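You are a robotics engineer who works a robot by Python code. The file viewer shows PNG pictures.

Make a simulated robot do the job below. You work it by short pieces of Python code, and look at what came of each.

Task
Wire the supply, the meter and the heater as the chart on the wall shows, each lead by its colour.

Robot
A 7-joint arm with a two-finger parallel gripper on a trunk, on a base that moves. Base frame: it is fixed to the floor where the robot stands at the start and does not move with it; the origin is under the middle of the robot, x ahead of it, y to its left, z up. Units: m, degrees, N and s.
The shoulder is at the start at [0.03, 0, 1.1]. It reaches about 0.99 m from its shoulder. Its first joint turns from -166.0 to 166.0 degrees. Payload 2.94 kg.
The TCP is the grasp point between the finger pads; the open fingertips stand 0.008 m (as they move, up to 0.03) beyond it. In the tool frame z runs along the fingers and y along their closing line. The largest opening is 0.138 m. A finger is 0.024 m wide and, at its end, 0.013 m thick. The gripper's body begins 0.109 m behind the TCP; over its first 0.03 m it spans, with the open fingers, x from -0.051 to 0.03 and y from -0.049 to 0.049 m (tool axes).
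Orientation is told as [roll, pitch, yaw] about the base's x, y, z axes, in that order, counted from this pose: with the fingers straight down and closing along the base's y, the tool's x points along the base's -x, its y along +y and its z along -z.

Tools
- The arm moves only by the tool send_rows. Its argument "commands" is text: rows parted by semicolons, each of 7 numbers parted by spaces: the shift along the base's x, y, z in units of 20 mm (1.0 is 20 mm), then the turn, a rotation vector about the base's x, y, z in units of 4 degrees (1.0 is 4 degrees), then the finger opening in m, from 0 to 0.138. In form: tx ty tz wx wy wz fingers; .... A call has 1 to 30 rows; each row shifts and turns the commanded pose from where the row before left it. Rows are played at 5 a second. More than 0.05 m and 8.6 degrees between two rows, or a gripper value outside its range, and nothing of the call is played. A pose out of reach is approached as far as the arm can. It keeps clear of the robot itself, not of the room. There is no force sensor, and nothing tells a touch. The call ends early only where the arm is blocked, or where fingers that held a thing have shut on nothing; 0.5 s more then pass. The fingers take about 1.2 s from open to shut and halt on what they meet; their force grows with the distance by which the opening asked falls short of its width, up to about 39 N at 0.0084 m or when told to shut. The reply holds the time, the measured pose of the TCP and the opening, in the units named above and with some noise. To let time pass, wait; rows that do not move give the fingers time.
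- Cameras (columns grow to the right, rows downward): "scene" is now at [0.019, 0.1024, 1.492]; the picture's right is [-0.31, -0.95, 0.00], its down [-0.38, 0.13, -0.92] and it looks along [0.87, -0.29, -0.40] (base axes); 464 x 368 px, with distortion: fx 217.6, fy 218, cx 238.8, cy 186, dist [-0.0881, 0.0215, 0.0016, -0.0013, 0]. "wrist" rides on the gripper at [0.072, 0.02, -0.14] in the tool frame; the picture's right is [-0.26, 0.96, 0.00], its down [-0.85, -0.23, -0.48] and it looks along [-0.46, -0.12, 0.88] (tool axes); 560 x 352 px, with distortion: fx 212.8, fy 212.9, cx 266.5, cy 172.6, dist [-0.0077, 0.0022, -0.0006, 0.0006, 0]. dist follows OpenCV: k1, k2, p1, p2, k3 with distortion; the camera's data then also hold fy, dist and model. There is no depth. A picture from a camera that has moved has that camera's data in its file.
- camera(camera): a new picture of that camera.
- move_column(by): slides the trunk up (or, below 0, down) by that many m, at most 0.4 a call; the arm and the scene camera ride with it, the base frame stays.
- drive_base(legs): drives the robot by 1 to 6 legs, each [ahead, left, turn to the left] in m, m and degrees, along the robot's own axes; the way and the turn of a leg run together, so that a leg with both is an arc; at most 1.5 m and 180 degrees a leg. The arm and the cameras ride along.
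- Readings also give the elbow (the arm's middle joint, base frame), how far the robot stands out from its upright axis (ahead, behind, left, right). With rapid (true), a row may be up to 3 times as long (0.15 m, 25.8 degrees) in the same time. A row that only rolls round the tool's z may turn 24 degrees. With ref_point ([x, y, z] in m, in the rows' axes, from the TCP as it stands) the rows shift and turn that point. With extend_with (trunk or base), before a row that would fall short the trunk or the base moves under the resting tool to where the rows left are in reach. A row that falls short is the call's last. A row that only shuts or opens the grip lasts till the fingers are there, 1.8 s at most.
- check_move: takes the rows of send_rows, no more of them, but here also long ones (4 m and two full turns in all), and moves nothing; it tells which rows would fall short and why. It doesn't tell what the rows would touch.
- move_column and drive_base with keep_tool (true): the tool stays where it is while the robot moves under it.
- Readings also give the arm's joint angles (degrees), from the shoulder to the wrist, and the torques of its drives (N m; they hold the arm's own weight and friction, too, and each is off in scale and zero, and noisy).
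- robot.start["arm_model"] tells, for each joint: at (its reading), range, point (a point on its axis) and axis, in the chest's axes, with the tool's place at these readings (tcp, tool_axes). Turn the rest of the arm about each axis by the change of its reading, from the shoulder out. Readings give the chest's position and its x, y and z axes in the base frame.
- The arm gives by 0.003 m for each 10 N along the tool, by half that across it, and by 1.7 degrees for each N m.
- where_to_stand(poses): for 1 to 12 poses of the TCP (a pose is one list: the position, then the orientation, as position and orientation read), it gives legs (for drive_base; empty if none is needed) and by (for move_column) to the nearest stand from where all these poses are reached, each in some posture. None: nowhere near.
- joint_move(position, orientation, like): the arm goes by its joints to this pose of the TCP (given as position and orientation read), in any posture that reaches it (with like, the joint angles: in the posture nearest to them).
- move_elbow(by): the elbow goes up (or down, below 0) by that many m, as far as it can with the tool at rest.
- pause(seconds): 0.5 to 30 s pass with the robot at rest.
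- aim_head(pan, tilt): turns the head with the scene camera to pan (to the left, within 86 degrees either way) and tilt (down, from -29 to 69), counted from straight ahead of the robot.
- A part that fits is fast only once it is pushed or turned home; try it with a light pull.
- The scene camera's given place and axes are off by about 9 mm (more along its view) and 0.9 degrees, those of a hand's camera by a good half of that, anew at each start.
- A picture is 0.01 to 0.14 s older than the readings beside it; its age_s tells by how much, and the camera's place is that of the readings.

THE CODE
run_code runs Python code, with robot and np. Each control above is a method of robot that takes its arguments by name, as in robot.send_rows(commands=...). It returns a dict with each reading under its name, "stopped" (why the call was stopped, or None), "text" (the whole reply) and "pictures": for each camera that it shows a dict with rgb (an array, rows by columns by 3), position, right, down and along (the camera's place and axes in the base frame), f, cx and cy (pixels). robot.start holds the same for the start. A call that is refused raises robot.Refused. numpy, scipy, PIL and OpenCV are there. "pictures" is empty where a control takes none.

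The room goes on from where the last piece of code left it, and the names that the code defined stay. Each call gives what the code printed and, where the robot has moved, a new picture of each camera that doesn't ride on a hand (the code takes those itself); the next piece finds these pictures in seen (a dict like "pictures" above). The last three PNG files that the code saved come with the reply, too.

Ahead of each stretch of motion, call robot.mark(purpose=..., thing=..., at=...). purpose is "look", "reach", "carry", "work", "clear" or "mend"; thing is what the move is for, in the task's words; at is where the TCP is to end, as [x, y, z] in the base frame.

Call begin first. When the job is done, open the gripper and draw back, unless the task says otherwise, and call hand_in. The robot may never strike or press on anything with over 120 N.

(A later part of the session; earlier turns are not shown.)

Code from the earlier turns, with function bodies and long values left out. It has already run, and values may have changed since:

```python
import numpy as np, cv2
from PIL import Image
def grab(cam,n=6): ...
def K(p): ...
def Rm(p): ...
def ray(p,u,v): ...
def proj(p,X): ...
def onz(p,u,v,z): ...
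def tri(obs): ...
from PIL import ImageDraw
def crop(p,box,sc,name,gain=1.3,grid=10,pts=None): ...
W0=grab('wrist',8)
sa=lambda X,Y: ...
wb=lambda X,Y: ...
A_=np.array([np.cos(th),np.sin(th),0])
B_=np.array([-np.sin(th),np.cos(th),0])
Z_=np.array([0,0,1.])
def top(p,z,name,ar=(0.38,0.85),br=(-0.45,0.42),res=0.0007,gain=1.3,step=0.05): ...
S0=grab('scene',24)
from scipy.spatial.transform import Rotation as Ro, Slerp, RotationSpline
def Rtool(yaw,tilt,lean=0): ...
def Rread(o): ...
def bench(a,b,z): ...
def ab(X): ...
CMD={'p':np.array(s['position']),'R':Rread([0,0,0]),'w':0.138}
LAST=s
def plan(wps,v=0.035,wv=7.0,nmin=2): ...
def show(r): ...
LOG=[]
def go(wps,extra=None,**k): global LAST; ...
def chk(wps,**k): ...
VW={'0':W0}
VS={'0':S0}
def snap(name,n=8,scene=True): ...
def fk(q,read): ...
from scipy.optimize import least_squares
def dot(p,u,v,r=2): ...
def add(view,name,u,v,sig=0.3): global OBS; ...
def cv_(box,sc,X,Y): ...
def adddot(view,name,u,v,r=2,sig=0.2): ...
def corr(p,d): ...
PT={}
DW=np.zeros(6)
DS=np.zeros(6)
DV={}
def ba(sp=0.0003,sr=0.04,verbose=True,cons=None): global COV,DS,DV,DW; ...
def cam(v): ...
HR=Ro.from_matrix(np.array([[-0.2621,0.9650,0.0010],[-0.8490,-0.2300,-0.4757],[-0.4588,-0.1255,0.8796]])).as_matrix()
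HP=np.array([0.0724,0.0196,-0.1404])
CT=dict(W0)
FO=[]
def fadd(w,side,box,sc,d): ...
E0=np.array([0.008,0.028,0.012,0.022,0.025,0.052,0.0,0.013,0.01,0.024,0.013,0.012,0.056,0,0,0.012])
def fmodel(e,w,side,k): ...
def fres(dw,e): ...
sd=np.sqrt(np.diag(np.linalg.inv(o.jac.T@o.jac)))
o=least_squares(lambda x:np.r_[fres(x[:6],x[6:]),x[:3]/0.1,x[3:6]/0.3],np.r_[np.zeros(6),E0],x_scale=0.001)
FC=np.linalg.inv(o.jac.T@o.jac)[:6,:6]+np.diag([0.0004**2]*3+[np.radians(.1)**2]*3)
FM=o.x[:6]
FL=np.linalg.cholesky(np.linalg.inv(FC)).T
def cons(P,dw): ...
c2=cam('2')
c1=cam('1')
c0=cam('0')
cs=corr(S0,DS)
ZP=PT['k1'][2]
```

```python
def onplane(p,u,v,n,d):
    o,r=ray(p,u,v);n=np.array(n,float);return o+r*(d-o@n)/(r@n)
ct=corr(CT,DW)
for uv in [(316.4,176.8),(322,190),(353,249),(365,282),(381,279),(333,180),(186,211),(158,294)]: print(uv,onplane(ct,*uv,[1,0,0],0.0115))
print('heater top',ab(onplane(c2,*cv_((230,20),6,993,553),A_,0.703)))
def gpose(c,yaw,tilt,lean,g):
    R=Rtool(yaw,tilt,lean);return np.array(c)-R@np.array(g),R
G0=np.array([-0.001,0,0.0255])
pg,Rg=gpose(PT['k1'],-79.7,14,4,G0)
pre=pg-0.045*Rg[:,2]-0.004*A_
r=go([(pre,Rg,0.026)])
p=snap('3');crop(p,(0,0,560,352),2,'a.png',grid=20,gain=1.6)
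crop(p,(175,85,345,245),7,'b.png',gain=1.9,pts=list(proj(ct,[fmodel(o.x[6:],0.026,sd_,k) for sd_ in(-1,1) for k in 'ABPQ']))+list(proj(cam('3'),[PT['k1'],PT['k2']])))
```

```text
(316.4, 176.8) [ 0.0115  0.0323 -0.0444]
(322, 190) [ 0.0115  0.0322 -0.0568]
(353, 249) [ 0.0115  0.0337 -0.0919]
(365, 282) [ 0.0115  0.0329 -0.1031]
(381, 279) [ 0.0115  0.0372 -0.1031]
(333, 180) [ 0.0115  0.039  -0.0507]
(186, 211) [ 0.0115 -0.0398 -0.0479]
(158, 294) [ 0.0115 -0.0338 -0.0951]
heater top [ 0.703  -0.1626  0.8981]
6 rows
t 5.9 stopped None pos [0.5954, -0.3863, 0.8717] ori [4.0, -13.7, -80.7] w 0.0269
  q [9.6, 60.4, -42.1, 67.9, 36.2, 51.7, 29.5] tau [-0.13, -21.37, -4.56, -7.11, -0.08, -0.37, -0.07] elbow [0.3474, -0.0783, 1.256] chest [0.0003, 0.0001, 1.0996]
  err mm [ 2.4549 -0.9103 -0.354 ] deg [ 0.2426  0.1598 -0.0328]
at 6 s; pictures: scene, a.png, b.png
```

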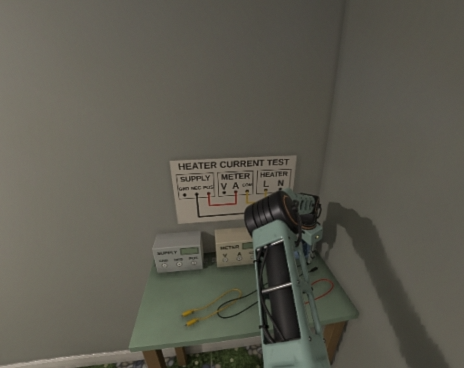

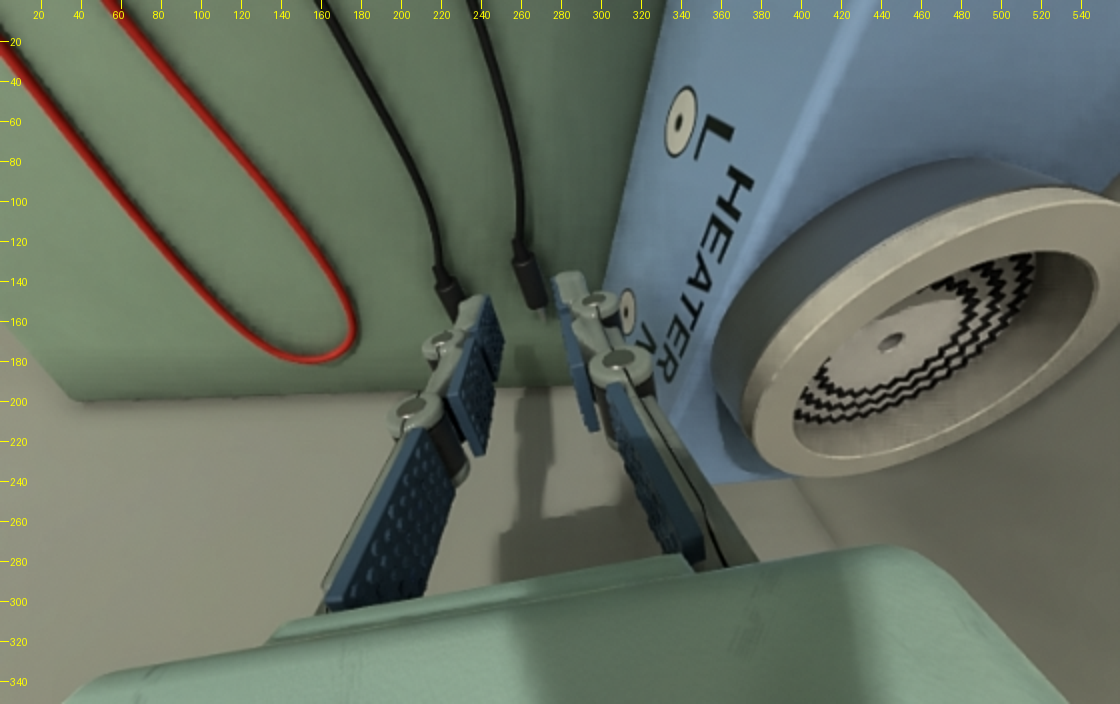

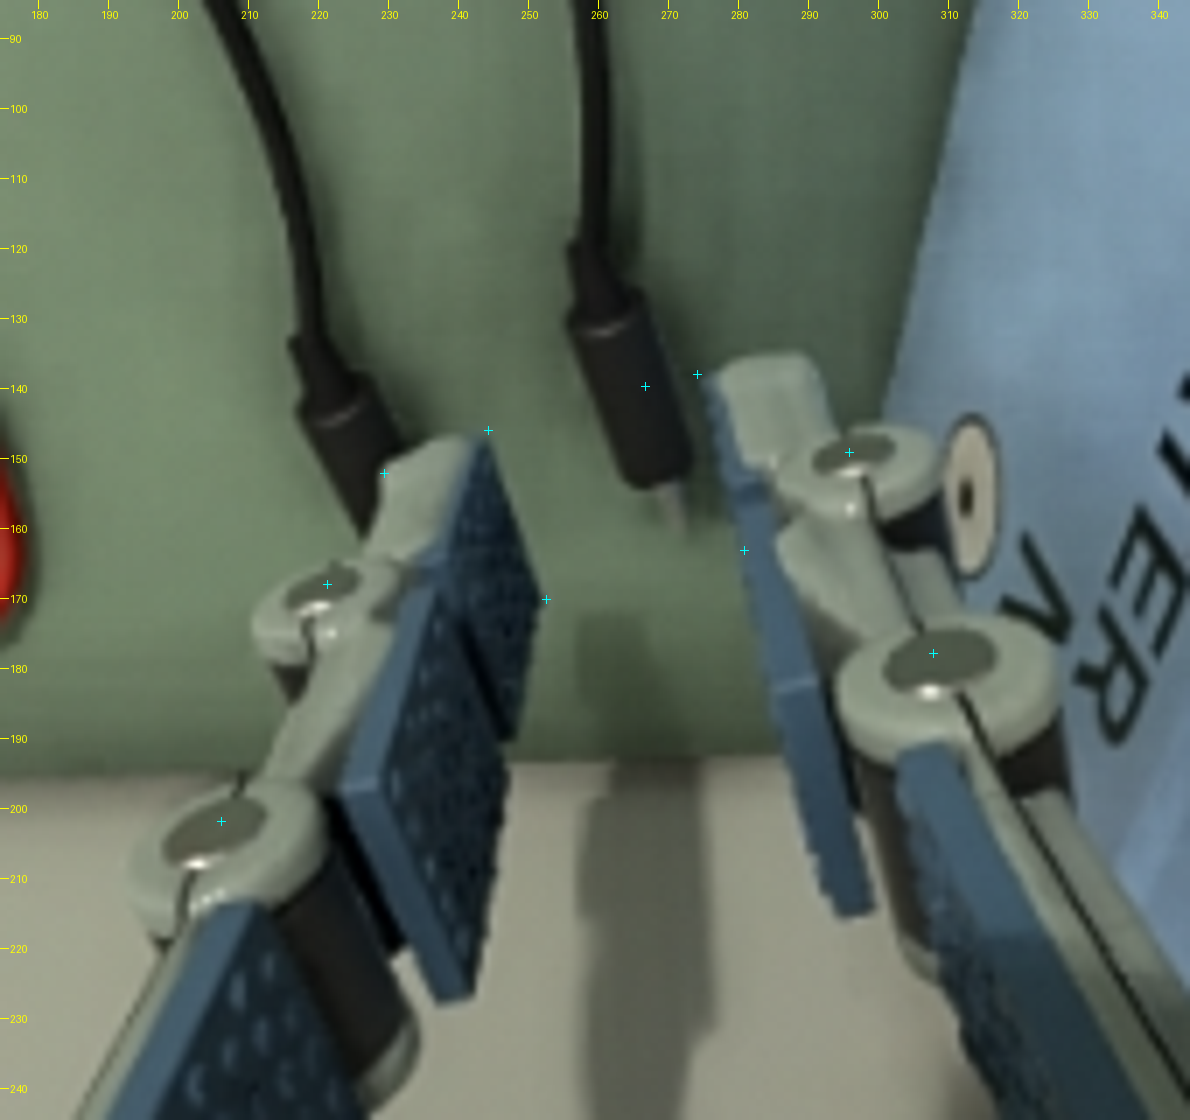

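```python
from scipy.ndimage import map_coordinates
from scipy.spatial import ConvexHull
adddot('3','L',338,60.5,3);adddot('3','N',312.5,155.7,2,0.3);add('3','coil',445.3,170.3,0.7)
add('3','k1',*cv_((175,85),7,629,388),0.5)
ba(cons=cons)
def axis(yaw,pitch=0):
    y,p_=np.radians([yaw,pitch]);return np.array([np.cos(y)*np.cos(p_),np.sin(y)*np.cos(p_),np.sin(p_)])
def cyl(p,c,d,r,s0,s1,n=48):
    e1=np.cross(d,[0.1,0.2,1]);e1/=np.linalg.norm(e1);e2=np.cross(d,e1);t=np.linspace(0,2*np.pi,n,endpoint=False)
    ring=r*(np.outer(np.cos(t),e1)+np.outer(np.sin(t),e2))
    uv=proj(p,np.r_[c+d*s0+ring,c+d*s1+ring]);return uv[ConvexHull(uv).vertices]
def sdist(poly,P):
    e=np.roll(poly,-1,0)-poly;n=np.c_[e[:,1],-e[:,0]];n/=np.linalg.norm(n,axis=1)[:,None]
    return ((P[:,None,:]-poly[None])*n[None]).sum(2).max(1)
def edges(p,poly,excl=(),rng=2.5,minc=12):
    e=np.roll(poly,-1,0)-poly;L=np.linalg.norm(e,axis=1);cs_=np.r_[0,np.cumsum(L)];out=[]
    for s_ in np.arange(0,cs_[-1],0.8):
        i=np.searchsorted(cs_,s_,'right')-1;q=poly[i]+e[i]*(s_-cs_[i])/L[i];n=np.array([e[i,1],-e[i,0]])/L[i]
        if any(sdist(x,np.array([q+n*1.5]))[0]<1.0 for x in excl): continue
        t=np.linspace(-rng,rng,31);P=q+t[:,None]*n
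        if P.min()<1 or P[:,0].max()>p['rgb'].shape[1]-2: continue
        col=np.stack([map_coordinates(p['rgb'][...,k],[P[:,1],P[:,0]],order=1) for k in range(3)],1)
        dcol=col[-1]-col[0]
        if np.linalg.norm(dcol)<minc: continue
        f=(col-col[0])@dcol/(dcol@dcol)
        if f.max()>1.25 or f.min()<-.25: continue
        j=np.argmax(f>0.5);out.append(q+n*(t[j-1]+(t[j]-t[j-1])*(0.5-f[j-1])/(f[j]-f[j-1])))
    return np.array(out)
PR,PL,PIN=0.0067,0.027,0.015
def plugpolys(p,c,d,r=None,L=None):
    r=r or PR;L=L or PL
    return [cyl(p,c,d,r,-L/2,L/2),cyl(p,c,d,0.0042,-L/2-0.011,-L/2),cyl(p,c,d,0.002,L/2,L/2+PIN)]
def fitplug(ps,c,yaw,zsig=0.01,ssig=0.003,excl=None,it=4):
    x=np.r_[c,yaw,PR,PL];x0=x.copy()
    for k in range(it):
        E=[]
        for i,p in enumerate(ps):
            pl=plugpolys(p,x[:3],axis(x[3]),x[4],x[5]);E.append(edges(p,pl[0],pl[1:]+(excl[i] if excl else []),rng=3 if k==0 else 2.2))
        f=lambda x:np.r_[np.concatenate([sdist(cyl(p,x[:3],axis(x[3]),x[4],-x[5]/2,x[5]/2),e) for p,e in zip(ps,E)])/0.3,(x[2]-x0[2])/zsig,(x[4:]-x0[4:])/ssig]
        oo=least_squares(f,x,x_scale=[.001]*3+[1,.001,.001],loss='soft_l1');x=oo.x
    print('plug',x[:3],'bench',ab(x[:3]),'yaw %.1f r %.4f L %.4f'%tuple(x[3:]),'n',[len(e) for e in E],'rms px %.2f'%(0.3*np.sqrt(np.mean(oo.fun**2))))
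    return x
def overlay(p,box,sc,name,polys,gain=1.8,pts=None):
    crop(p,box,sc,name,gain=gain,pts=pts);im=Image.open(name);d=ImageDraw.Draw(im)
    for pl in polys:
        q=(pl-np.array(box[:2])+.5)*sc;d.line([tuple(a) for a in q]+[tuple(q[0])],fill=(0,255,255))
    im.save(name)
xr=fitplug([cam('0'),cam('1')],PT['r1'],100)
xr2=fitplug([cam('0'),cam('1')],PT['r2'],100)
xk=fitplug([cam('0'),cam('1'),cam('2'),cam('3')],PT['k1'],-79.7)
overlay(cam('3'),(235,105,295,175),14,'a.png',plugpolys(cam('3'),xk[:3],axis(xk[3]),xk[4],xk[5]),gain=2.2)
def tool(p):
    R=Rm(p).T@HR;return p['position']-R@HP,R
for k,p in VW.items():
    t,R=tool(p)
    print(k,'read-cam (tool axes)',R.T@(np.array(p['read']['position'])-t)*1e3,*(['cam-cmd',(t-p['cmd']['p'])*1e3,np.degrees(Ro.from_matrix(R@p['cmd']['R'].T).as_rotvec())] if 'cmd' in p else []))
```

```text
3 L (338, 60.5) (np.float64(338.9), np.float64(60.89))
3 N (312.5, 155.7) (np.float64(312.53), np.float64(155.86))
0 {'N': (-0.1, 0.2), 'L': (0.2, -0.0), 'COM': (0.1, 0.0), 'A': (0.1, 0.1), 'V': (0.1, 0.1), 'GND': (-0.2, -0.1), 'NEG': (-0.0, 0.1), 'r1': (0.2, 0.6), 'r2': (-0.1, 0.6), 'k1': (0.7, -0.3), 'k2': (0.2, 0.1)}
1 {'COM': (0.1, -0.1), 'A': (0.0, -0.1), 'V': (-0.0, 0.0), 'POS': (-0.0, -0.0), 'NEG': (0.1, 0.0), 'N': (-0.0, -0.1), 'r2': (-0.0, -0.2), 'r1': (-0.3, -0.1), 'k2': (-0.0, -0.1), 'k1': (-0.1, -0.0), 'coil': (0.0, -0.1), 'd1': (-0.3, 0.0), 'd2': (-0.4, -0.0), 'ch': (-0.0, -0.0)}
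2 {'k2': (-0.1, 0.0), 'k1': (-0.1, -0.1), 'L': (-0.0, 0.0), 'coil': (-0.1, 0.0), 'COM': (-0.1, 0.3), 'd1': (0.1, -0.1), 'd2': (0.2, -0.0), 'ch': (0.0, 0.0)}
3 {'L': (0.0, -0.0), 'N': (-0.0, -0.1), 'coil': (0.5, 0.1), 'k1': (0.2, 0.1)}
S {'N': (-0.0, -0.3), 'L': (0.1, 0.1), 'COM': (-0.1, -0.1), 'A': (0.1, 0.1), 'V': (0.1, 0.1), 'GND': (-0.1, 0.0), 'NEG': (-0.1, -0.1), 'r1': (-0.2, 0.2), 'r2': (-0.0, -0.0), 'k1': (0.1, 0.1), 'k2': (-0.1, -0.2), 'POS': (0.1, -0.0)}
cost 34.2 dof 70 DW mm [1.6561 0.9383 0.5502] +- [0.5189 0.7331 1.118 ] deg [0.052  0.4484 0.2988] +- [0.0802 0.095  0.107 ]
DS [-1.5379  2.7864 -5.0487] [-0.4731 -0.1031 -0.1641]
N [ 0.6431 -0.4048  0.839 ] bench [ 0.6996 -0.2968  0.839 ] sd mm [0.8 0.8 1.4]
L [ 0.6566 -0.3255  0.839 ] bench [ 0.7002 -0.2163  0.839 ] sd mm [0.8 0.7 1.4]
COM [ 0.682  -0.1772  0.8392] bench [ 0.7015 -0.0659  0.8392] sd mm [2.  0.9 2.3]
A [ 0.6924 -0.118   0.8392] bench [ 0.7023 -0.0058  0.8392] sd mm [2.1 1.  2.3]
V [ 0.7028 -0.0588  0.8392] bench [0.7031 0.0543 0.8392] sd mm [2.4 1.2 2.4]
GND [0.7442 0.1882 0.84  ] bench [0.7045 0.3048 0.84  ] sd mm [3.3 2.6 2.8]
NEG [0.734  0.1287 0.8399] bench [0.704  0.2444 0.8399] sd mm [3.  2.2 2.8]
r1 [ 0.4758 -0.2059  0.8055] bench [ 0.5026 -0.1272  0.8055] sd mm [1.2 1.  1.7]
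r2 [ 0.4373 -0.2123  0.8055] bench [ 0.4657 -0.1397  0.8055] sd mm [1.1 0.9 1.7]
k1 [ 0.6026 -0.4017  0.8055] bench [ 0.6591 -0.3002  0.8055] sd mm [0.8 1.  1.7]
k2 [ 0.5629 -0.4106  0.8055] bench [ 0.6213 -0.3153  0.8055] sd mm [1.  1.1 1.7]
POS [0.7238 0.0692 0.8399] bench [0.7034 0.1841 0.8399] sd mm [3.  2.  2.8]
coil [ 0.6984 -0.3717  0.9124] bench [ 0.7488 -0.2553  0.9124] sd mm [1.9 1.3 1.7]
d1 [ 0.6754 -0.2007  0.8896] bench [ 0.6989 -0.0902  0.8896] sd mm [5.5 1.  4.9]
d2 [ 0.6778 -0.2006  0.9199] bench [ 0.7012 -0.0897  0.9199] sd mm [7.  1.1 5.3]
ch [ 0.751  -0.3827  0.9693] bench [ 0.8025 -0.2577  0.9693] sd mm [6.3 3.1 2.8]
plug [ 0.4757 -0.206   0.8061] bench [ 0.5026 -0.1273  0.8061] yaw 99.4 r 0.0062 L 0.0273 n [29, 48] rms px 0.08
plug [ 0.4377 -0.2124  0.8053] bench [ 0.466  -0.1397  0.8053] yaw 99.8 r 0.0062 L 0.0269 n [29, 51] rms px 0.07
plug [ 0.6029 -0.4021  0.8052] bench [ 0.6594 -0.3006  0.8052] yaw -78.6 r 0.0061 L 0.0281 n [26, 33, 48, 78] rms px 0.21
0 read-cam (tool axes) [-1.1196  0.7812 -0.5132]
1 read-cam (tool axes) [0.4336 0.3391 2.3873] cam-cmd [ 0.41   -0.9144  0.5211] [-0.0555 -0.1146  0.0731]
2 read-cam (tool axes) [-1.2649 -0.4213  0.3565] cam-cmd [-0.2689  0.7394  0.6273] [0.0944 0.0647 0.0604]
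3 read-cam (tool axes) [-0.8496  1.6191 -0.0089] cam-cmd [ 0.7332 -0.3866 -0.6786] [ 0.1309  0.0278 -0.0065]
at 6 s; pictures: a.png
```

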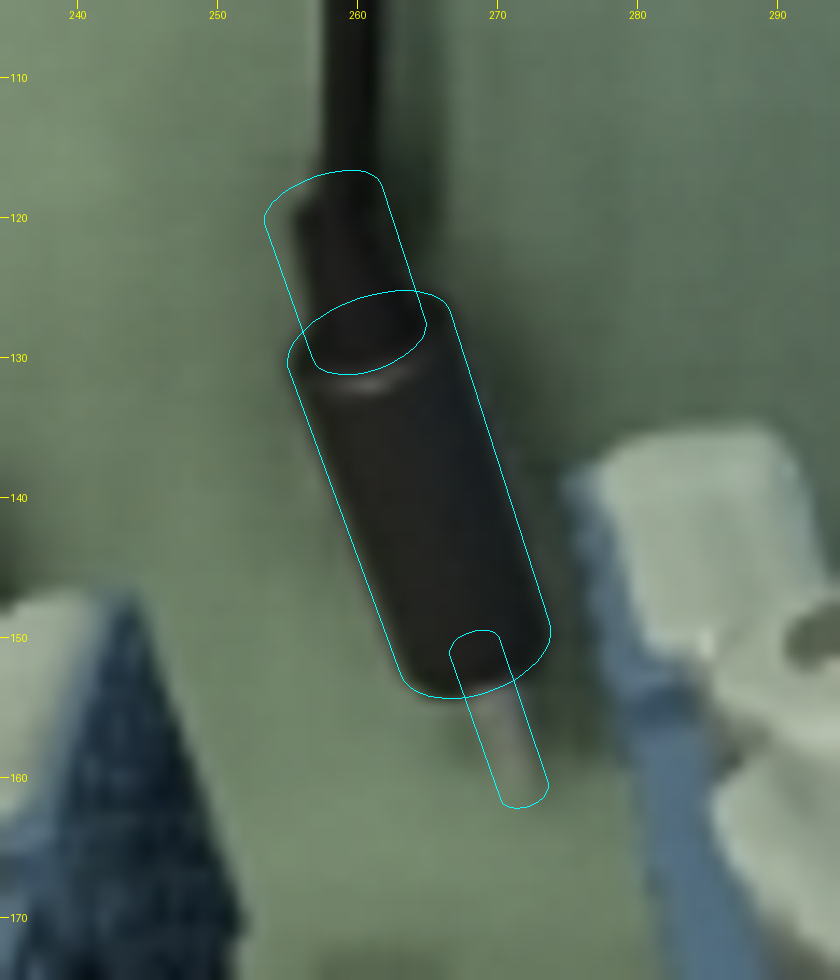

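```python
PR,PL=0.006,0.028
TILT=10
G0=np.array([-0.0015,0,0.026])
pg,Rg=gpose(xk[:3],xk[3],TILT,2,G0)
t,R=tool(VW['3']);off=t-CMD['p']
robot.mark(purpose='reach',thing='black lead, far plug',at=list(map(float,pg)))
r=go([(pg-0.5*off,Rg,0.026)],v=0.015)
p=snap('4',scene=False)
t,R=tool(p);print('plug in tool',R.T@(xk[:3]-t))
overlay(cam('4'),(195,95,335,215),9,'a.png',plugpolys(cam('4'),xk[:3],axis(xk[3])),gain=2.0)
crop(p,(0,0,560,352),2,'b.png',grid=20,gain=1.6)
```

```text
5 rows
t 7.3 stopped None pos [0.6015, -0.3956, 0.832] ori [2.2, -10.1, -79.0] w 0.0269
  q [14.9, 67.4, -39.4, 57.6, 36.4, 56.9, 29.8] tau [0.56, -20.28, -3.75, -6.65, -0.11, -0.47, 0.04] elbow [0.3555, -0.1083, 1.2157] chest [0.0, 0.0005, 1.0997]
  err mm [1.0449 0.6531 1.1053] deg [-0.0724 -0.1838  0.0234]
plug in tool [-0.0026 -0.      0.027 ]
at 7 s; pictures: scene, a.png, b.png
```

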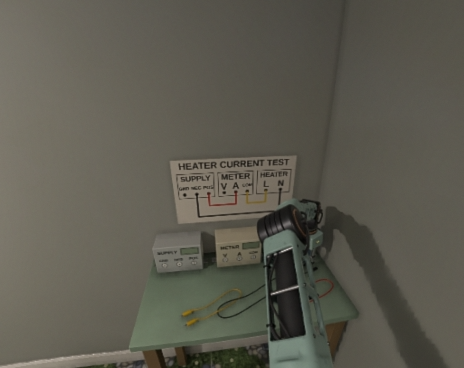

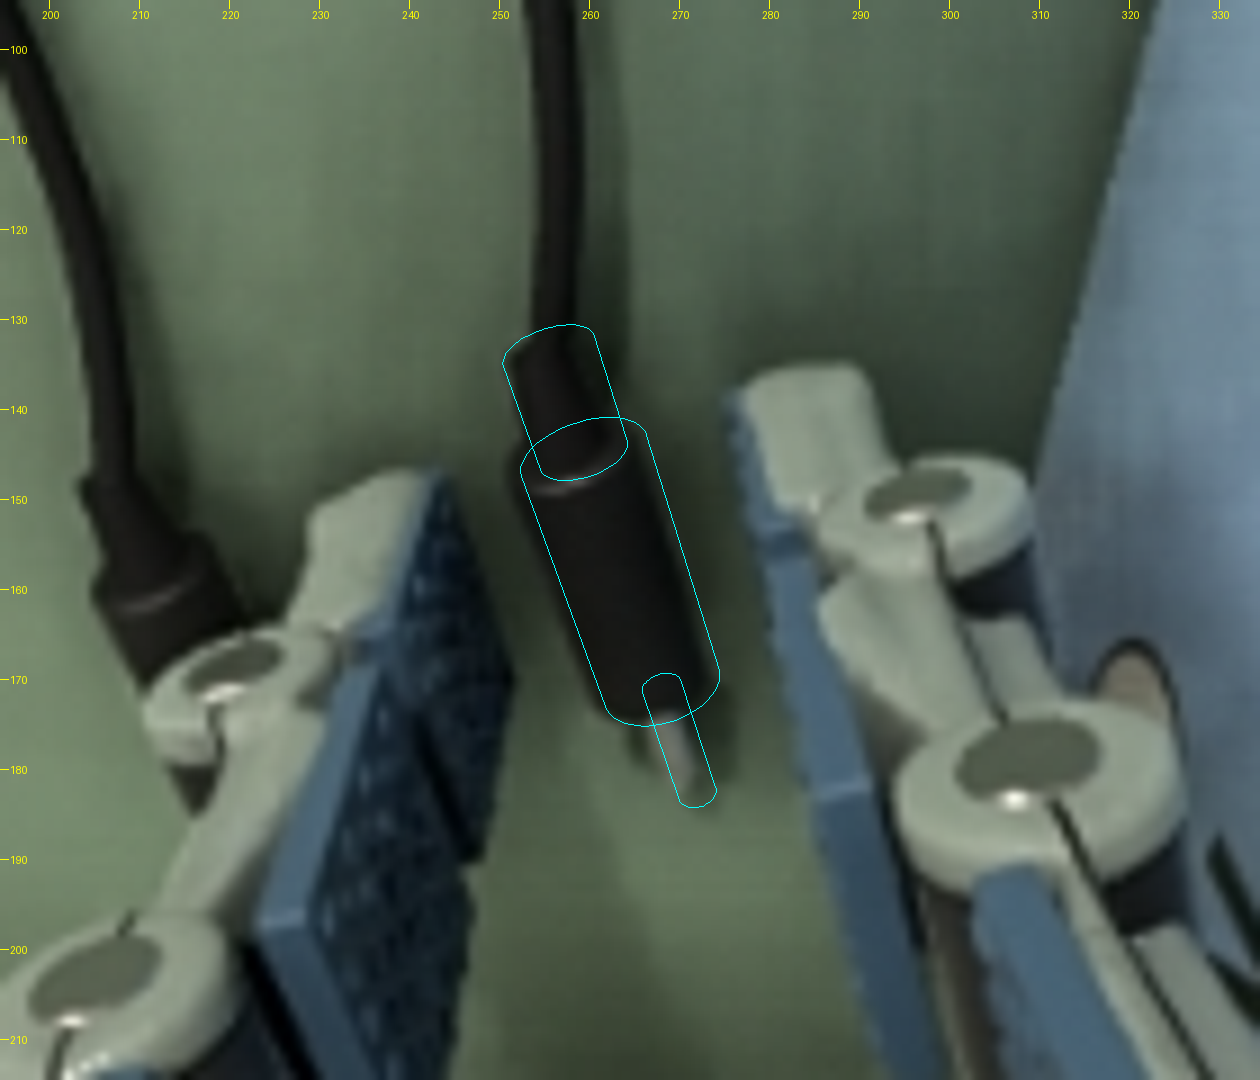

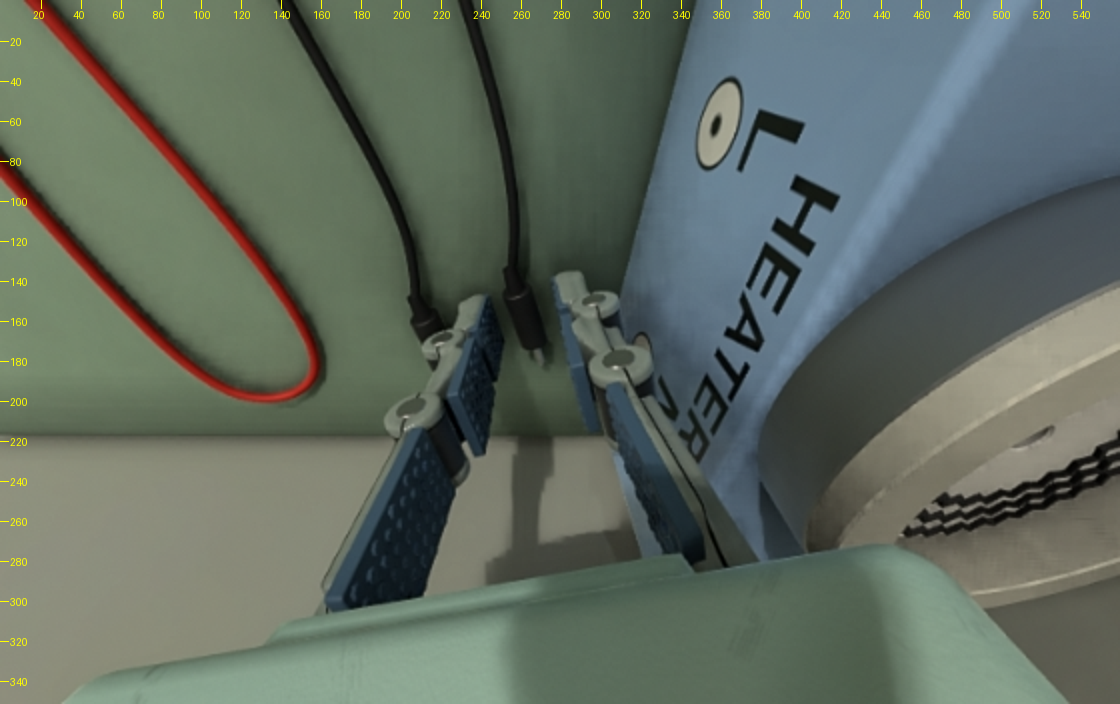

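```python
def addplug(view,name,c,yaw,sig=0.3,excl=None):
    x=fitplug([cam(view)],c,yaw,zsig=0.0005,ssig=0.0003,excl=[excl] if excl else None);add(view,name,*proj(cam(view),x[:3])[0],sig);return x
for v in '01234': addplug(v,'k1',xk[:3],xk[3],0.35)
for v in '012': addplug(v,'k2',PT['k2'],xk[3],0.35)
for v in '01': addplug(v,'r1',xr[:3],xr[3],0.2);addplug(v,'r2',xr2[:3],xr2[3],0.2)
adddot('4','L',357.3,62.3,4)
for sp,sr in((0.0003,0.04),(0.0006,0.1)):
    ba(sp,sr,cons=cons,verbose=False);print({k:ab(PT[k]) for k in('k1','L','N','NEG')})
    print({k:np.r_[v[:3]*1e3,np.degrees(v[3:])].round(2) for k,v in DV.items()})
    t,R=tool(corr(VW['4'],DV['4']));print('plug in tool',R.T@(PT['k1']-t))
```

```text
plug [ 0.6028 -0.4008  0.8052] bench [ 0.6591 -0.2992  0.8052] yaw -80.3 r 0.0061 L 0.0280 n [26] rms px 0.09
plug [ 0.6027 -0.402   0.8052] bench [ 0.6592 -0.3005  0.8052] yaw -78.8 r 0.0061 L 0.0279 n [33] rms px 0.11
plug [ 0.6029 -0.4019  0.8052] bench [ 0.6594 -0.3004  0.8052] yaw -78.5 r 0.0063 L 0.0278 n [47] rms px 0.28
plug [ 0.6029 -0.4022  0.8053] bench [ 0.6594 -0.3006  0.8053] yaw -78.5 r 0.0060 L 0.0283 n [77] rms px 0.15
plug [ 0.6018 -0.4017  0.8052] bench [ 0.6583 -0.3004  0.8052] yaw -78.2 r 0.0061 L 0.0278 n [87] rms px 0.16
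plug [ 0.5623 -0.4084  0.8055] bench [ 0.6204 -0.3133  0.8055] yaw -78.2 r 0.0060 L 0.0280 n [27] rms px 0.13
plug [ 0.5627 -0.41    0.8055] bench [ 0.621  -0.3147  0.8055] yaw -78.5 r 0.0061 L 0.0279 n [34] rms px 0.11
plug [ 0.5627 -0.4099  0.8054] bench [ 0.621  -0.3147  0.8054] yaw -79.3 r 0.0062 L 0.0278 n [50] rms px 0.09
plug [ 0.4757 -0.2056  0.8061] bench [ 0.5024 -0.1269  0.8061] yaw 100.0 r 0.0063 L 0.0279 n [30] rms px 0.08
plug [ 0.4377 -0.2125  0.8053] bench [ 0.4661 -0.1398  0.8053] yaw 100.0 r 0.0062 L 0.0280 n [30] rms px 0.09
plug [ 0.4758 -0.2064  0.8061] bench [ 0.5027 -0.1277  0.8061] yaw 99.7 r 0.0062 L 0.0279 n [50] rms px 0.08
plug [ 0.4378 -0.2128  0.8053] bench [ 0.4662 -0.1401  0.8053] yaw 100.0 r 0.0062 L 0.0279 n [52] rms px 0.08
4 L (357.3, 62.3) (np.float64(357.38), np.float64(62.54))
cost 39.1 dof 74 DW mm [1.8444 0.9998 0.3137] +- [0.5195 0.7115 1.1001] deg [0.0698 0.374  0.2547] +- [0.0764 0.0903 0.1111]
DS [-1.0347  2.8594 -3.6475] [-0.5242 -0.1192 -0.2053]
{'k1': array([ 0.6587, -0.3002,  0.8057]), 'L': array([ 0.6995, -0.2163,  0.839 ]), 'N': array([ 0.699 , -0.2968,  0.839 ]), 'NEG': array([0.703 , 0.2435, 0.8398])}
{'0': array([ 0.06,  0.18, -0.08, -0.04,  0.01, -0.  ]), '1': array([ 0.03, -0.6 ,  0.05,  0.11,  0.01, -0.02]), '2': array([-0.28,  0.14,  0.17, -0.02, -0.03,  0.  ]), '3': array([-0.17, -0.  ,  0.  , -0.  , -0.01, -0.  ]), '4': array([ 0.55,  0.07, -0.22, -0.  ,  0.02,  0.01])}
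plug in tool [-0.002  -0.0011  0.0267]
cost 23.4 dof 74 DW mm [1.7692 0.9183 0.9886] +- [0.5231 0.7341 1.1061] deg [0.0726 0.3578 0.3159] +- [0.1147 0.1125 0.1126]
DS [-0.993   2.76   -3.3499] [-0.5417 -0.0942 -0.1732]
{'k1': array([ 0.6587, -0.3005,  0.8052]), 'L': array([ 0.6996, -0.2167,  0.8385]), 'N': array([ 0.6989, -0.2972,  0.8385]), 'NEG': array([0.7037, 0.2434, 0.8392])}
{'0': array([ 0.11,  0.14, -0.09, -0.06,  0.02, -0.03]), '1': array([-0.06, -0.51,  0.14,  0.15,  0.01, -0.02]), '2': array([-0.27,  0.04,  0.22, -0.02, -0.07,  0.02]), '3': array([-0.16,  0.03, -0.01,  0.  , -0.01, -0.  ]), '4': array([ 0.56,  0.18, -0.37, -0.01,  0.03,  0.02])}
plug in tool [-0.0021 -0.0013  0.0274]
at 7 s; pictures: none, as the robot has not moved
```

```python
def rows_(steps):
    # steps: list of (dp, w)
    global LAST
    rows=['%.4f %.4f %.4f 0 0 0 %.4f'%(*(np.array(d)/0.02),w) for d,w in steps]
    r=robot.send_rows(commands='; '.join(rows))
    CMD['p']=CMD['p']+np.sum([d for d,w in steps],axis=0);CMD['w']=steps[-1][1]
    LAST=r;LOG.append((dict(CMD),{a:b for a,b in r.items() if a!='pictures'}));show(r);return r
O3=np.zeros(3)
r=rows_([(CMD['R']@np.array([0,-0.001,0.0012]),0.021),(O3,0.0)])
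p=snap('5',scene=False)
overlay(cam('5'),(195,95,335,215),9,'a.png',plugpolys(cam('5'),PT['k1'],axis(xk[3])),gain=2.2)
print(r['text'])
```

```text
t 8.0 stopped None pos [0.6003, -0.3978, 0.8304] ori [2.1, -9.9, -79.1] w 0.0126
  q [15.1, 67.6, -39.4, 57.5, 36.3, 56.9, 29.7] tau [-0.18, -20.95, -3.44, -6.45, 0.23, -0.56, -0.04] elbow [0.3577, -0.1099, 1.2132] chest [0.0, 0.0004, 1.0996]
  err mm [ 0.7432 -1.1539  0.7213] deg [ 0.1051 -0.0491 -0.0942]
clock: 8.0
position: [0.6003, -0.3978, 0.8304]
orientation: [2.1, -9.9, -79.1]
width: 0.0126
joint angles: [15.1, 67.6, -39.4, 57.5, 36.3, 56.9, 29.7]
joint torques: [-0.18, -20.95, -3.44, -6.45, 0.23, -0.56, -0.04]
elbow: [0.3577, -0.1099, 1.2132]
joints allow a turn about the tool's z of: [150.0, -230.0]
trunk travel left (down, up): [-0.32, 0.133]
robot x, y, heading: [0.0025, -0.0021, -0.2]
stands out: [0.645, 0.283, 0.283, 0.43]
chest position: [0.0, 0.0004, 1.0996]
chest axes: [[1.0, -0.0001, 0.0004], [0.0001, 1.0, -0.0002], [-0.0004, 0.0002, 1.0]]
head pan, tilt: [-18.3, 23.5]
at 8 s; pictures: scene, a.png
```

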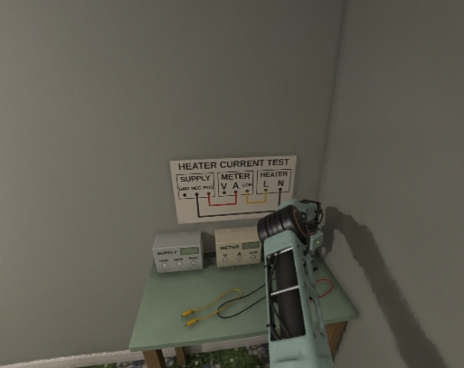

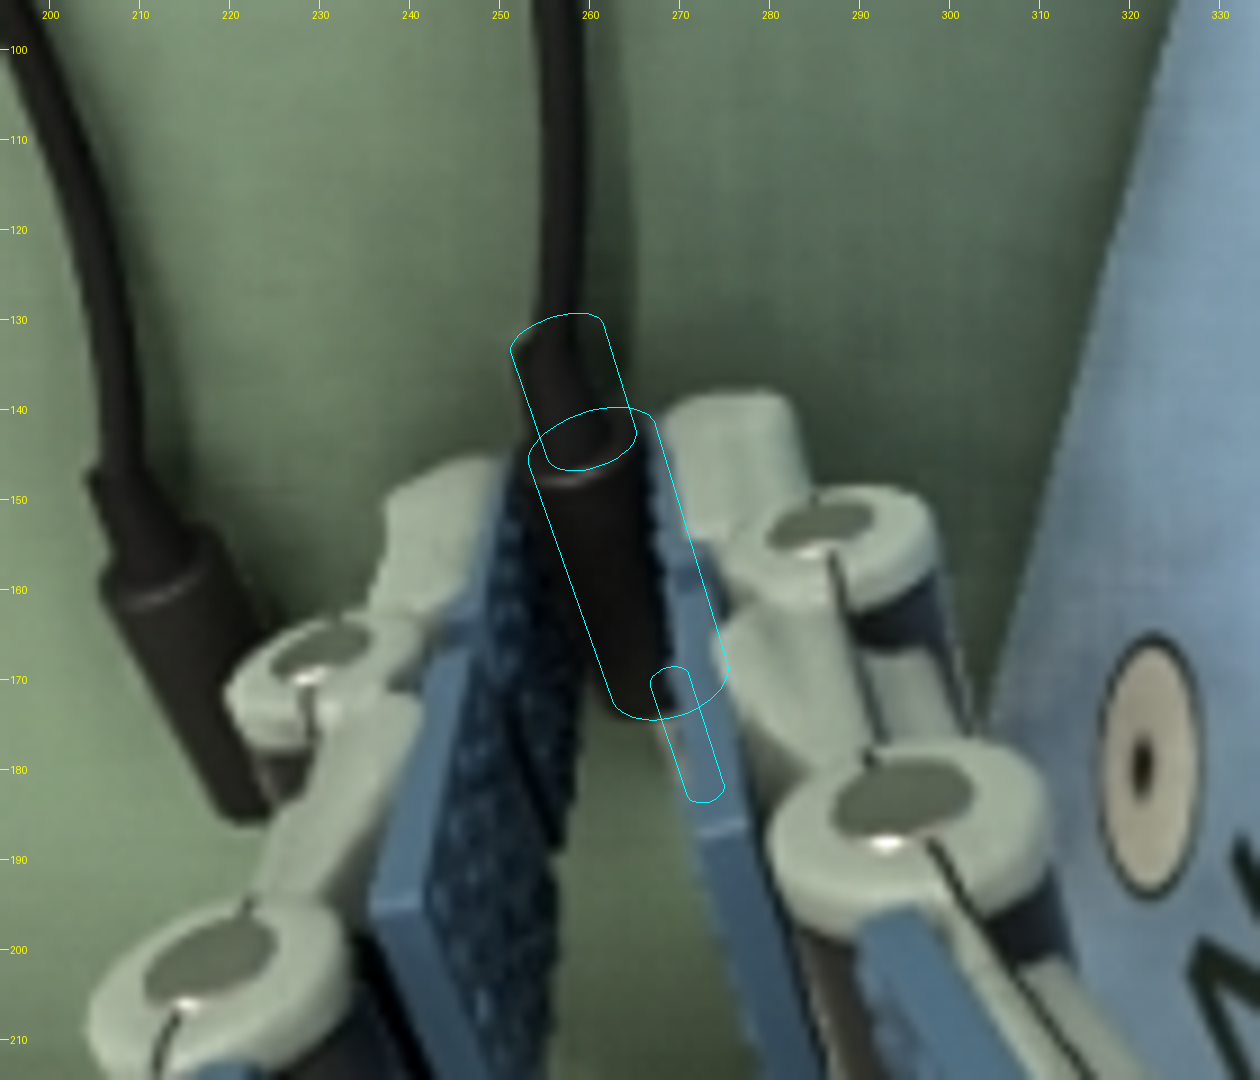

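```python
YAW=-9.7
GH=np.array([-0.0015,0,0.0258]) # plug centre in tool
def ipose(sock,gap,yaw=None,tilt=None,dz=0,dy=0):
    # gap: pin tip to face
    yaw=YAW if yaw is None else yaw;d=axis(yaw)
    return gpose(np.array(sock)-d*(gap+PIN+PL/2)+dz*Z_+dy*np.cross(Z_,d),yaw,TILT if tilt is None else tilt,0,GH)
pe,Re=ipose(PT['NEG'],0.02)
wa=(CMD['p']+np.array([0,0,0.05])-0.015*A_+0.008*B_,Rtool(-72,10,1),0)
wb_=(bench(0.62,-0.2,0.94),Rtool(-35,10),0)
wc=(bench(0.615,0.02,0.94),Rtool(YAW,10),0)
chk([wa,wb_,wc,(pe,Re,0),(*ipose(PT['NEG'],-0.025),0)])
robot.mark(purpose='carry',thing='black lead to the supply NEG socket',at=list(map(float,ipose(PT['NEG'],0.003)[0])))
r=go([wa,wb_,wc])
p=snap('6')
crop(p,(0,0,560,352),2,'b.png',grid=20,gain=1.4)
DH=Rtool(0,TILT).T@np.array([1.,0,0])
overlay(p,(215,115,315,205),11,'a.png',plugpolys(corr(CT,DW),GH,DH),gain=2.2)
```

```text
24 every row is in reach
16 rows
t 11.7 stopped None pos [0.6099, -0.079, 0.9391] ori [0.1, -10.2, -9.6] w 0.0126
  q [-11.2, 37.0, -26.9, 90.3, 21.8, 47.4, -13.6] tau [0.76, -17.72, -1.87, -7.64, 0.05, -0.22, -0.06] elbow [0.2706, 0.0307, 1.3693] chest [0.0004, 0.0002, 1.0997]
  err mm [-0.3864 -0.4158 -0.9   ] deg [ 0.0635 -0.2137  0.1175]
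at 12 s; pictures: scene, b.png, a.png
```

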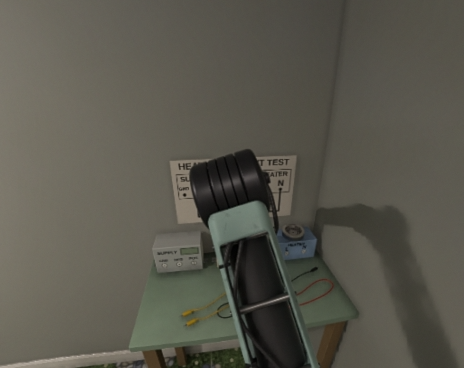

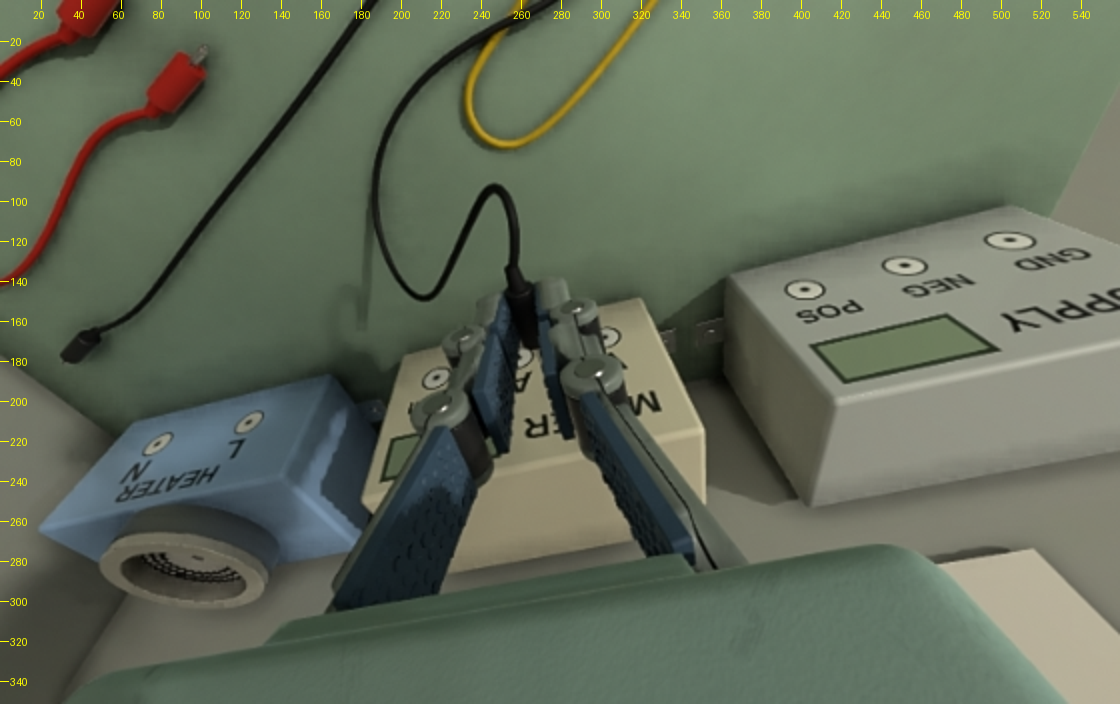

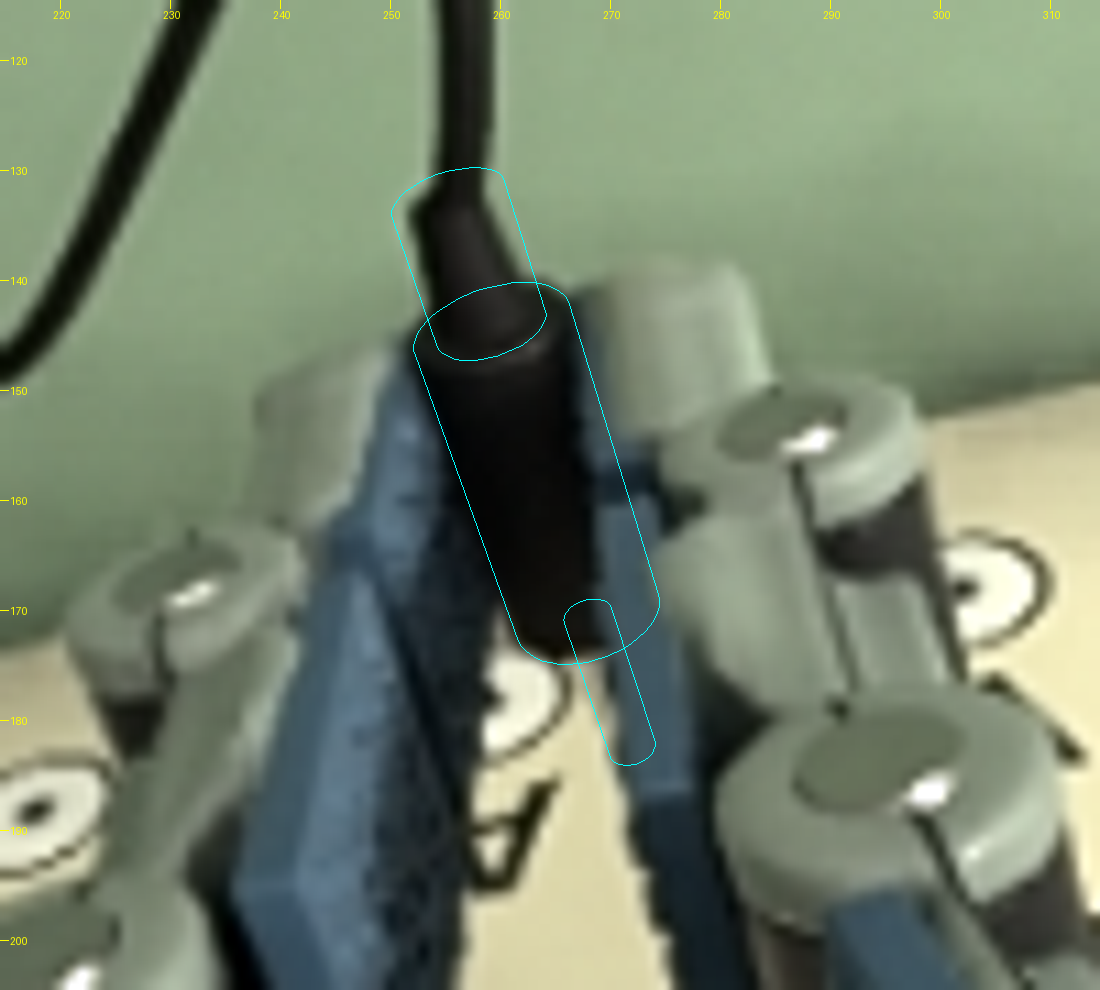

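```python
def autodots(v,names,r=2,sig=0.2):
    for n in names:
        u=proj(cam(v),PT[n])[0];adddot(v,n,float(u[0]),float(u[1]),r,sig)
autodots('6',['N','L','COM','POS','NEG','GND']);addplug('6','r1',PT['r1'],100);addplug('6','k2',PT['k2'],-79,0.5)
autodots('5',['N'],3,0.3);autodots('5',['L'],4)
ba(0.0006,0.1,cons=cons)
def faceyaw(a,b):
    d=PT[a]-PT[b];return np.degrees(np.arctan2(-d[0],d[1]))
print(faceyaw('GND','POS'),faceyaw('V','COM'),faceyaw('L','N'),faceyaw('GND','N'))
pe,Re=ipose(PT['NEG'],0.02)
r=go([(bench(0.625,0.2,0.895),Re,0),(pe,Re,0)])
p=snap('7')
crop(p,(0,0,560,352),2,'b.png',grid=20,gain=1.4)
overlay(p,(215,115,315,225),10,'a.png',plugpolys(corr(CT,DW),GH,DH),gain=1.8,pts=proj(cam('7'),PT['NEG']))
crop(VS['7'],(140,215,340,335),6,'c.png')
```

```text
6 N (78.7, 222.0) (np.float64(78.17), np.float64(221.49))
6 L (124.5, 211.0) (np.float64(123.86), np.float64(210.66))
6 COM (218.8, 188.5) (np.float64(217.74), np.float64(188.29))
6 POS (403.1, 144.2) (np.float64(401.9), np.float64(144.21))
6 NEG (453.4, 132.0) (np.float64(451.91), np.float64(132.16))
6 GND (506.5, 119.1) (np.float64(504.75), np.float64(119.5))
plug [ 0.4761 -0.2061  0.8052] bench [ 0.503  -0.1273  0.8052] yaw 99.9 r 0.0063 L 0.0271 n [84] rms px 0.14
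plug [ 0.5617 -0.4093  0.8053] bench [ 0.6199 -0.3143  0.8053] yaw -78.9 r 0.0060 L 0.0281 n [54] rms px 0.13
5 N (322.5, 180.1) (np.float64(321.43), np.float64(179.69))
5 L (363.0, 60.2) (np.float64(361.39), np.float64(59.52))
0 {'N': (0.0, 0.0), 'L': (0.3, -0.1), 'COM': (0.2, 0.0), 'A': (0.1, 0.0), 'V': (0.2, 0.0), 'GND': (-0.3, 0.0), 'NEG': (-0.0, 0.1), 'k1': (-0.2, -0.1), 'k2': (-0.3, 0.0), 'r1': (-0.1, 0.0), 'r2': (0.1, 0.0)}
1 {'COM': (0.1, 0.0), 'A': (0.0, -0.1), 'V': (-0.1, 0.0), 'POS': (-0.0, -0.0), 'NEG': (0.0, 0.0), 'N': (0.0, -0.0), 'coil': (0.0, -0.1), 'd1': (-0.3, 0.0), 'd2': (-0.4, -0.0), 'ch': (-0.0, -0.0), 'k1': (0.0, 0.1), 'k2': (0.0, -0.0), 'r1': (0.1, -0.0), 'r2': (-0.0, 0.0)}
2 {'L': (0.0, -0.0), 'coil': (-0.1, 0.0), 'COM': (-0.3, 0.1), 'd1': (0.2, -0.1), 'd2': (0.2, -0.0), 'ch': (0.0, 0.0), 'k1': (0.0, -0.0), 'k2': (0.1, -0.0)}
3 {'L': (-0.1, 0.0), 'N': (-0.0, -0.0), 'coil': (0.4, 0.1), 'k1': (0.1, -0.2)}
4 {'k1': (-0.0, 0.1), 'L': (0.0, -0.0)}
5 {'N': (-0.0, -0.0), 'L': (0.0, 0.0)}
6 {'N': (-0.0, 0.1), 'L': (0.1, -0.0), 'COM': (0.0, -0.0), 'POS': (-0.0, 0.0), 'NEG': (0.1, 0.0), 'GND': (-0.0, -0.0), 'r1': (-0.1, 0.0), 'k2': (-0.1, -0.2)}
S {'N': (-0.0, -0.3), 'L': (0.1, 0.1), 'COM': (-0.0, -0.1), 'A': (0.1, 0.0), 'V': (0.2, 0.2), 'GND': (-0.1, 0.1), 'NEG': (-0.1, -0.1), 'r1': (-0.3, 0.1), 'r2': (0.0, -0.0), 'k1': (0.2, 0.1), 'k2': (-0.2, -0.1), 'POS': (0.1, 0.0)}
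cost 28.7 dof 94 DW mm [1.9402 1.1318 1.2324] +- [0.4645 0.7071 1.0299] deg [0.1095 0.3225 0.2844] +- [0.1047 0.0952 0.0972]
DS [-1.2631  3.8591 -1.8681] [-0.5237 -0.0346 -0.1757]
N [ 0.6421 -0.4051  0.8385] bench [ 0.6986 -0.2972  0.8385] sd mm [0.6 0.8 1.3]
L [ 0.6556 -0.326   0.8385] bench [ 0.6993 -0.217   0.8385] sd mm [0.6 0.6 1.3]
COM [ 0.6809 -0.1783  0.8388] bench [ 0.7006 -0.0671  0.8388] sd mm [0.9 0.7 1.4]
A [ 0.6911 -0.1193  0.8388] bench [ 0.7013 -0.0072  0.8388] sd mm [1.  0.8 1.4]
V [ 0.7014 -0.0603  0.8388] bench [0.702  0.0526 0.8388] sd mm [1.3 0.9 1.4]
GND [0.7431 0.1858 0.8392] bench [0.7039 0.3022 0.8392] sd mm [1.9 1.7 2. ]
NEG [0.733  0.1266 0.8392] bench [0.7033 0.2422 0.8392] sd mm [1.8 1.4 2. ]
r1 [ 0.4762 -0.2067  0.8046] bench [ 0.5031 -0.1279  0.8046] sd mm [0.6 0.6 1.3]
r2 [ 0.4376 -0.2133  0.8047] bench [ 0.4661 -0.1406  0.8047] sd mm [0.7 0.6 1.4]
k1 [ 0.602  -0.4023  0.8047] bench [ 0.6586 -0.3009  0.8047] sd mm [0.6 0.7 1.3]
k2 [ 0.5621 -0.4103  0.8047] bench [ 0.6204 -0.3152  0.8047] sd mm [0.7 0.9 1.3]
POS [0.7229 0.0675 0.8392] bench [0.7028 0.1822 0.8392] sd mm [1.7 1.1 2. ]
coil [ 0.6973 -0.3721  0.9117] bench [ 0.7478 -0.2559  0.9117] sd mm [1.9 1.3 1.7]
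d1 [ 0.6764 -0.2015  0.8875] bench [ 0.6999 -0.0907  0.8875] sd mm [5.5 0.9 4.9]
d2 [ 0.6795 -0.2013  0.9175] bench [ 0.7029 -0.0901  0.9175] sd mm [7.  1.  5.2]
ch [ 0.7489 -0.3827  0.9686] bench [ 0.8005 -0.2581  0.9686] sd mm [6.4 3.1 2.9]
-9.72995110119921 -9.873877480909167 -9.691418955620504 -9.705218342022437
9 rows
t 14.0 stopped None pos [0.6804, 0.1357, 0.862] ori [0.1, -10.2, -9.6] w 0.0126
  q [-27.7, 55.2, -25.9, 70.3, 22.6, 49.8, 10.1] tau [0.77, -21.44, -2.56, -7.56, 0.0, -0.34, -0.04] elbow [0.315, 0.1334, 1.279] chest [0.0003, 0.0002, 1.0995]
  err mm [ 1.5697 -0.1749 -2.3143] deg [ 0.0635 -0.2137  0.1175]
at 14 s; pictures: scene, b.png, a.png, c.png
```

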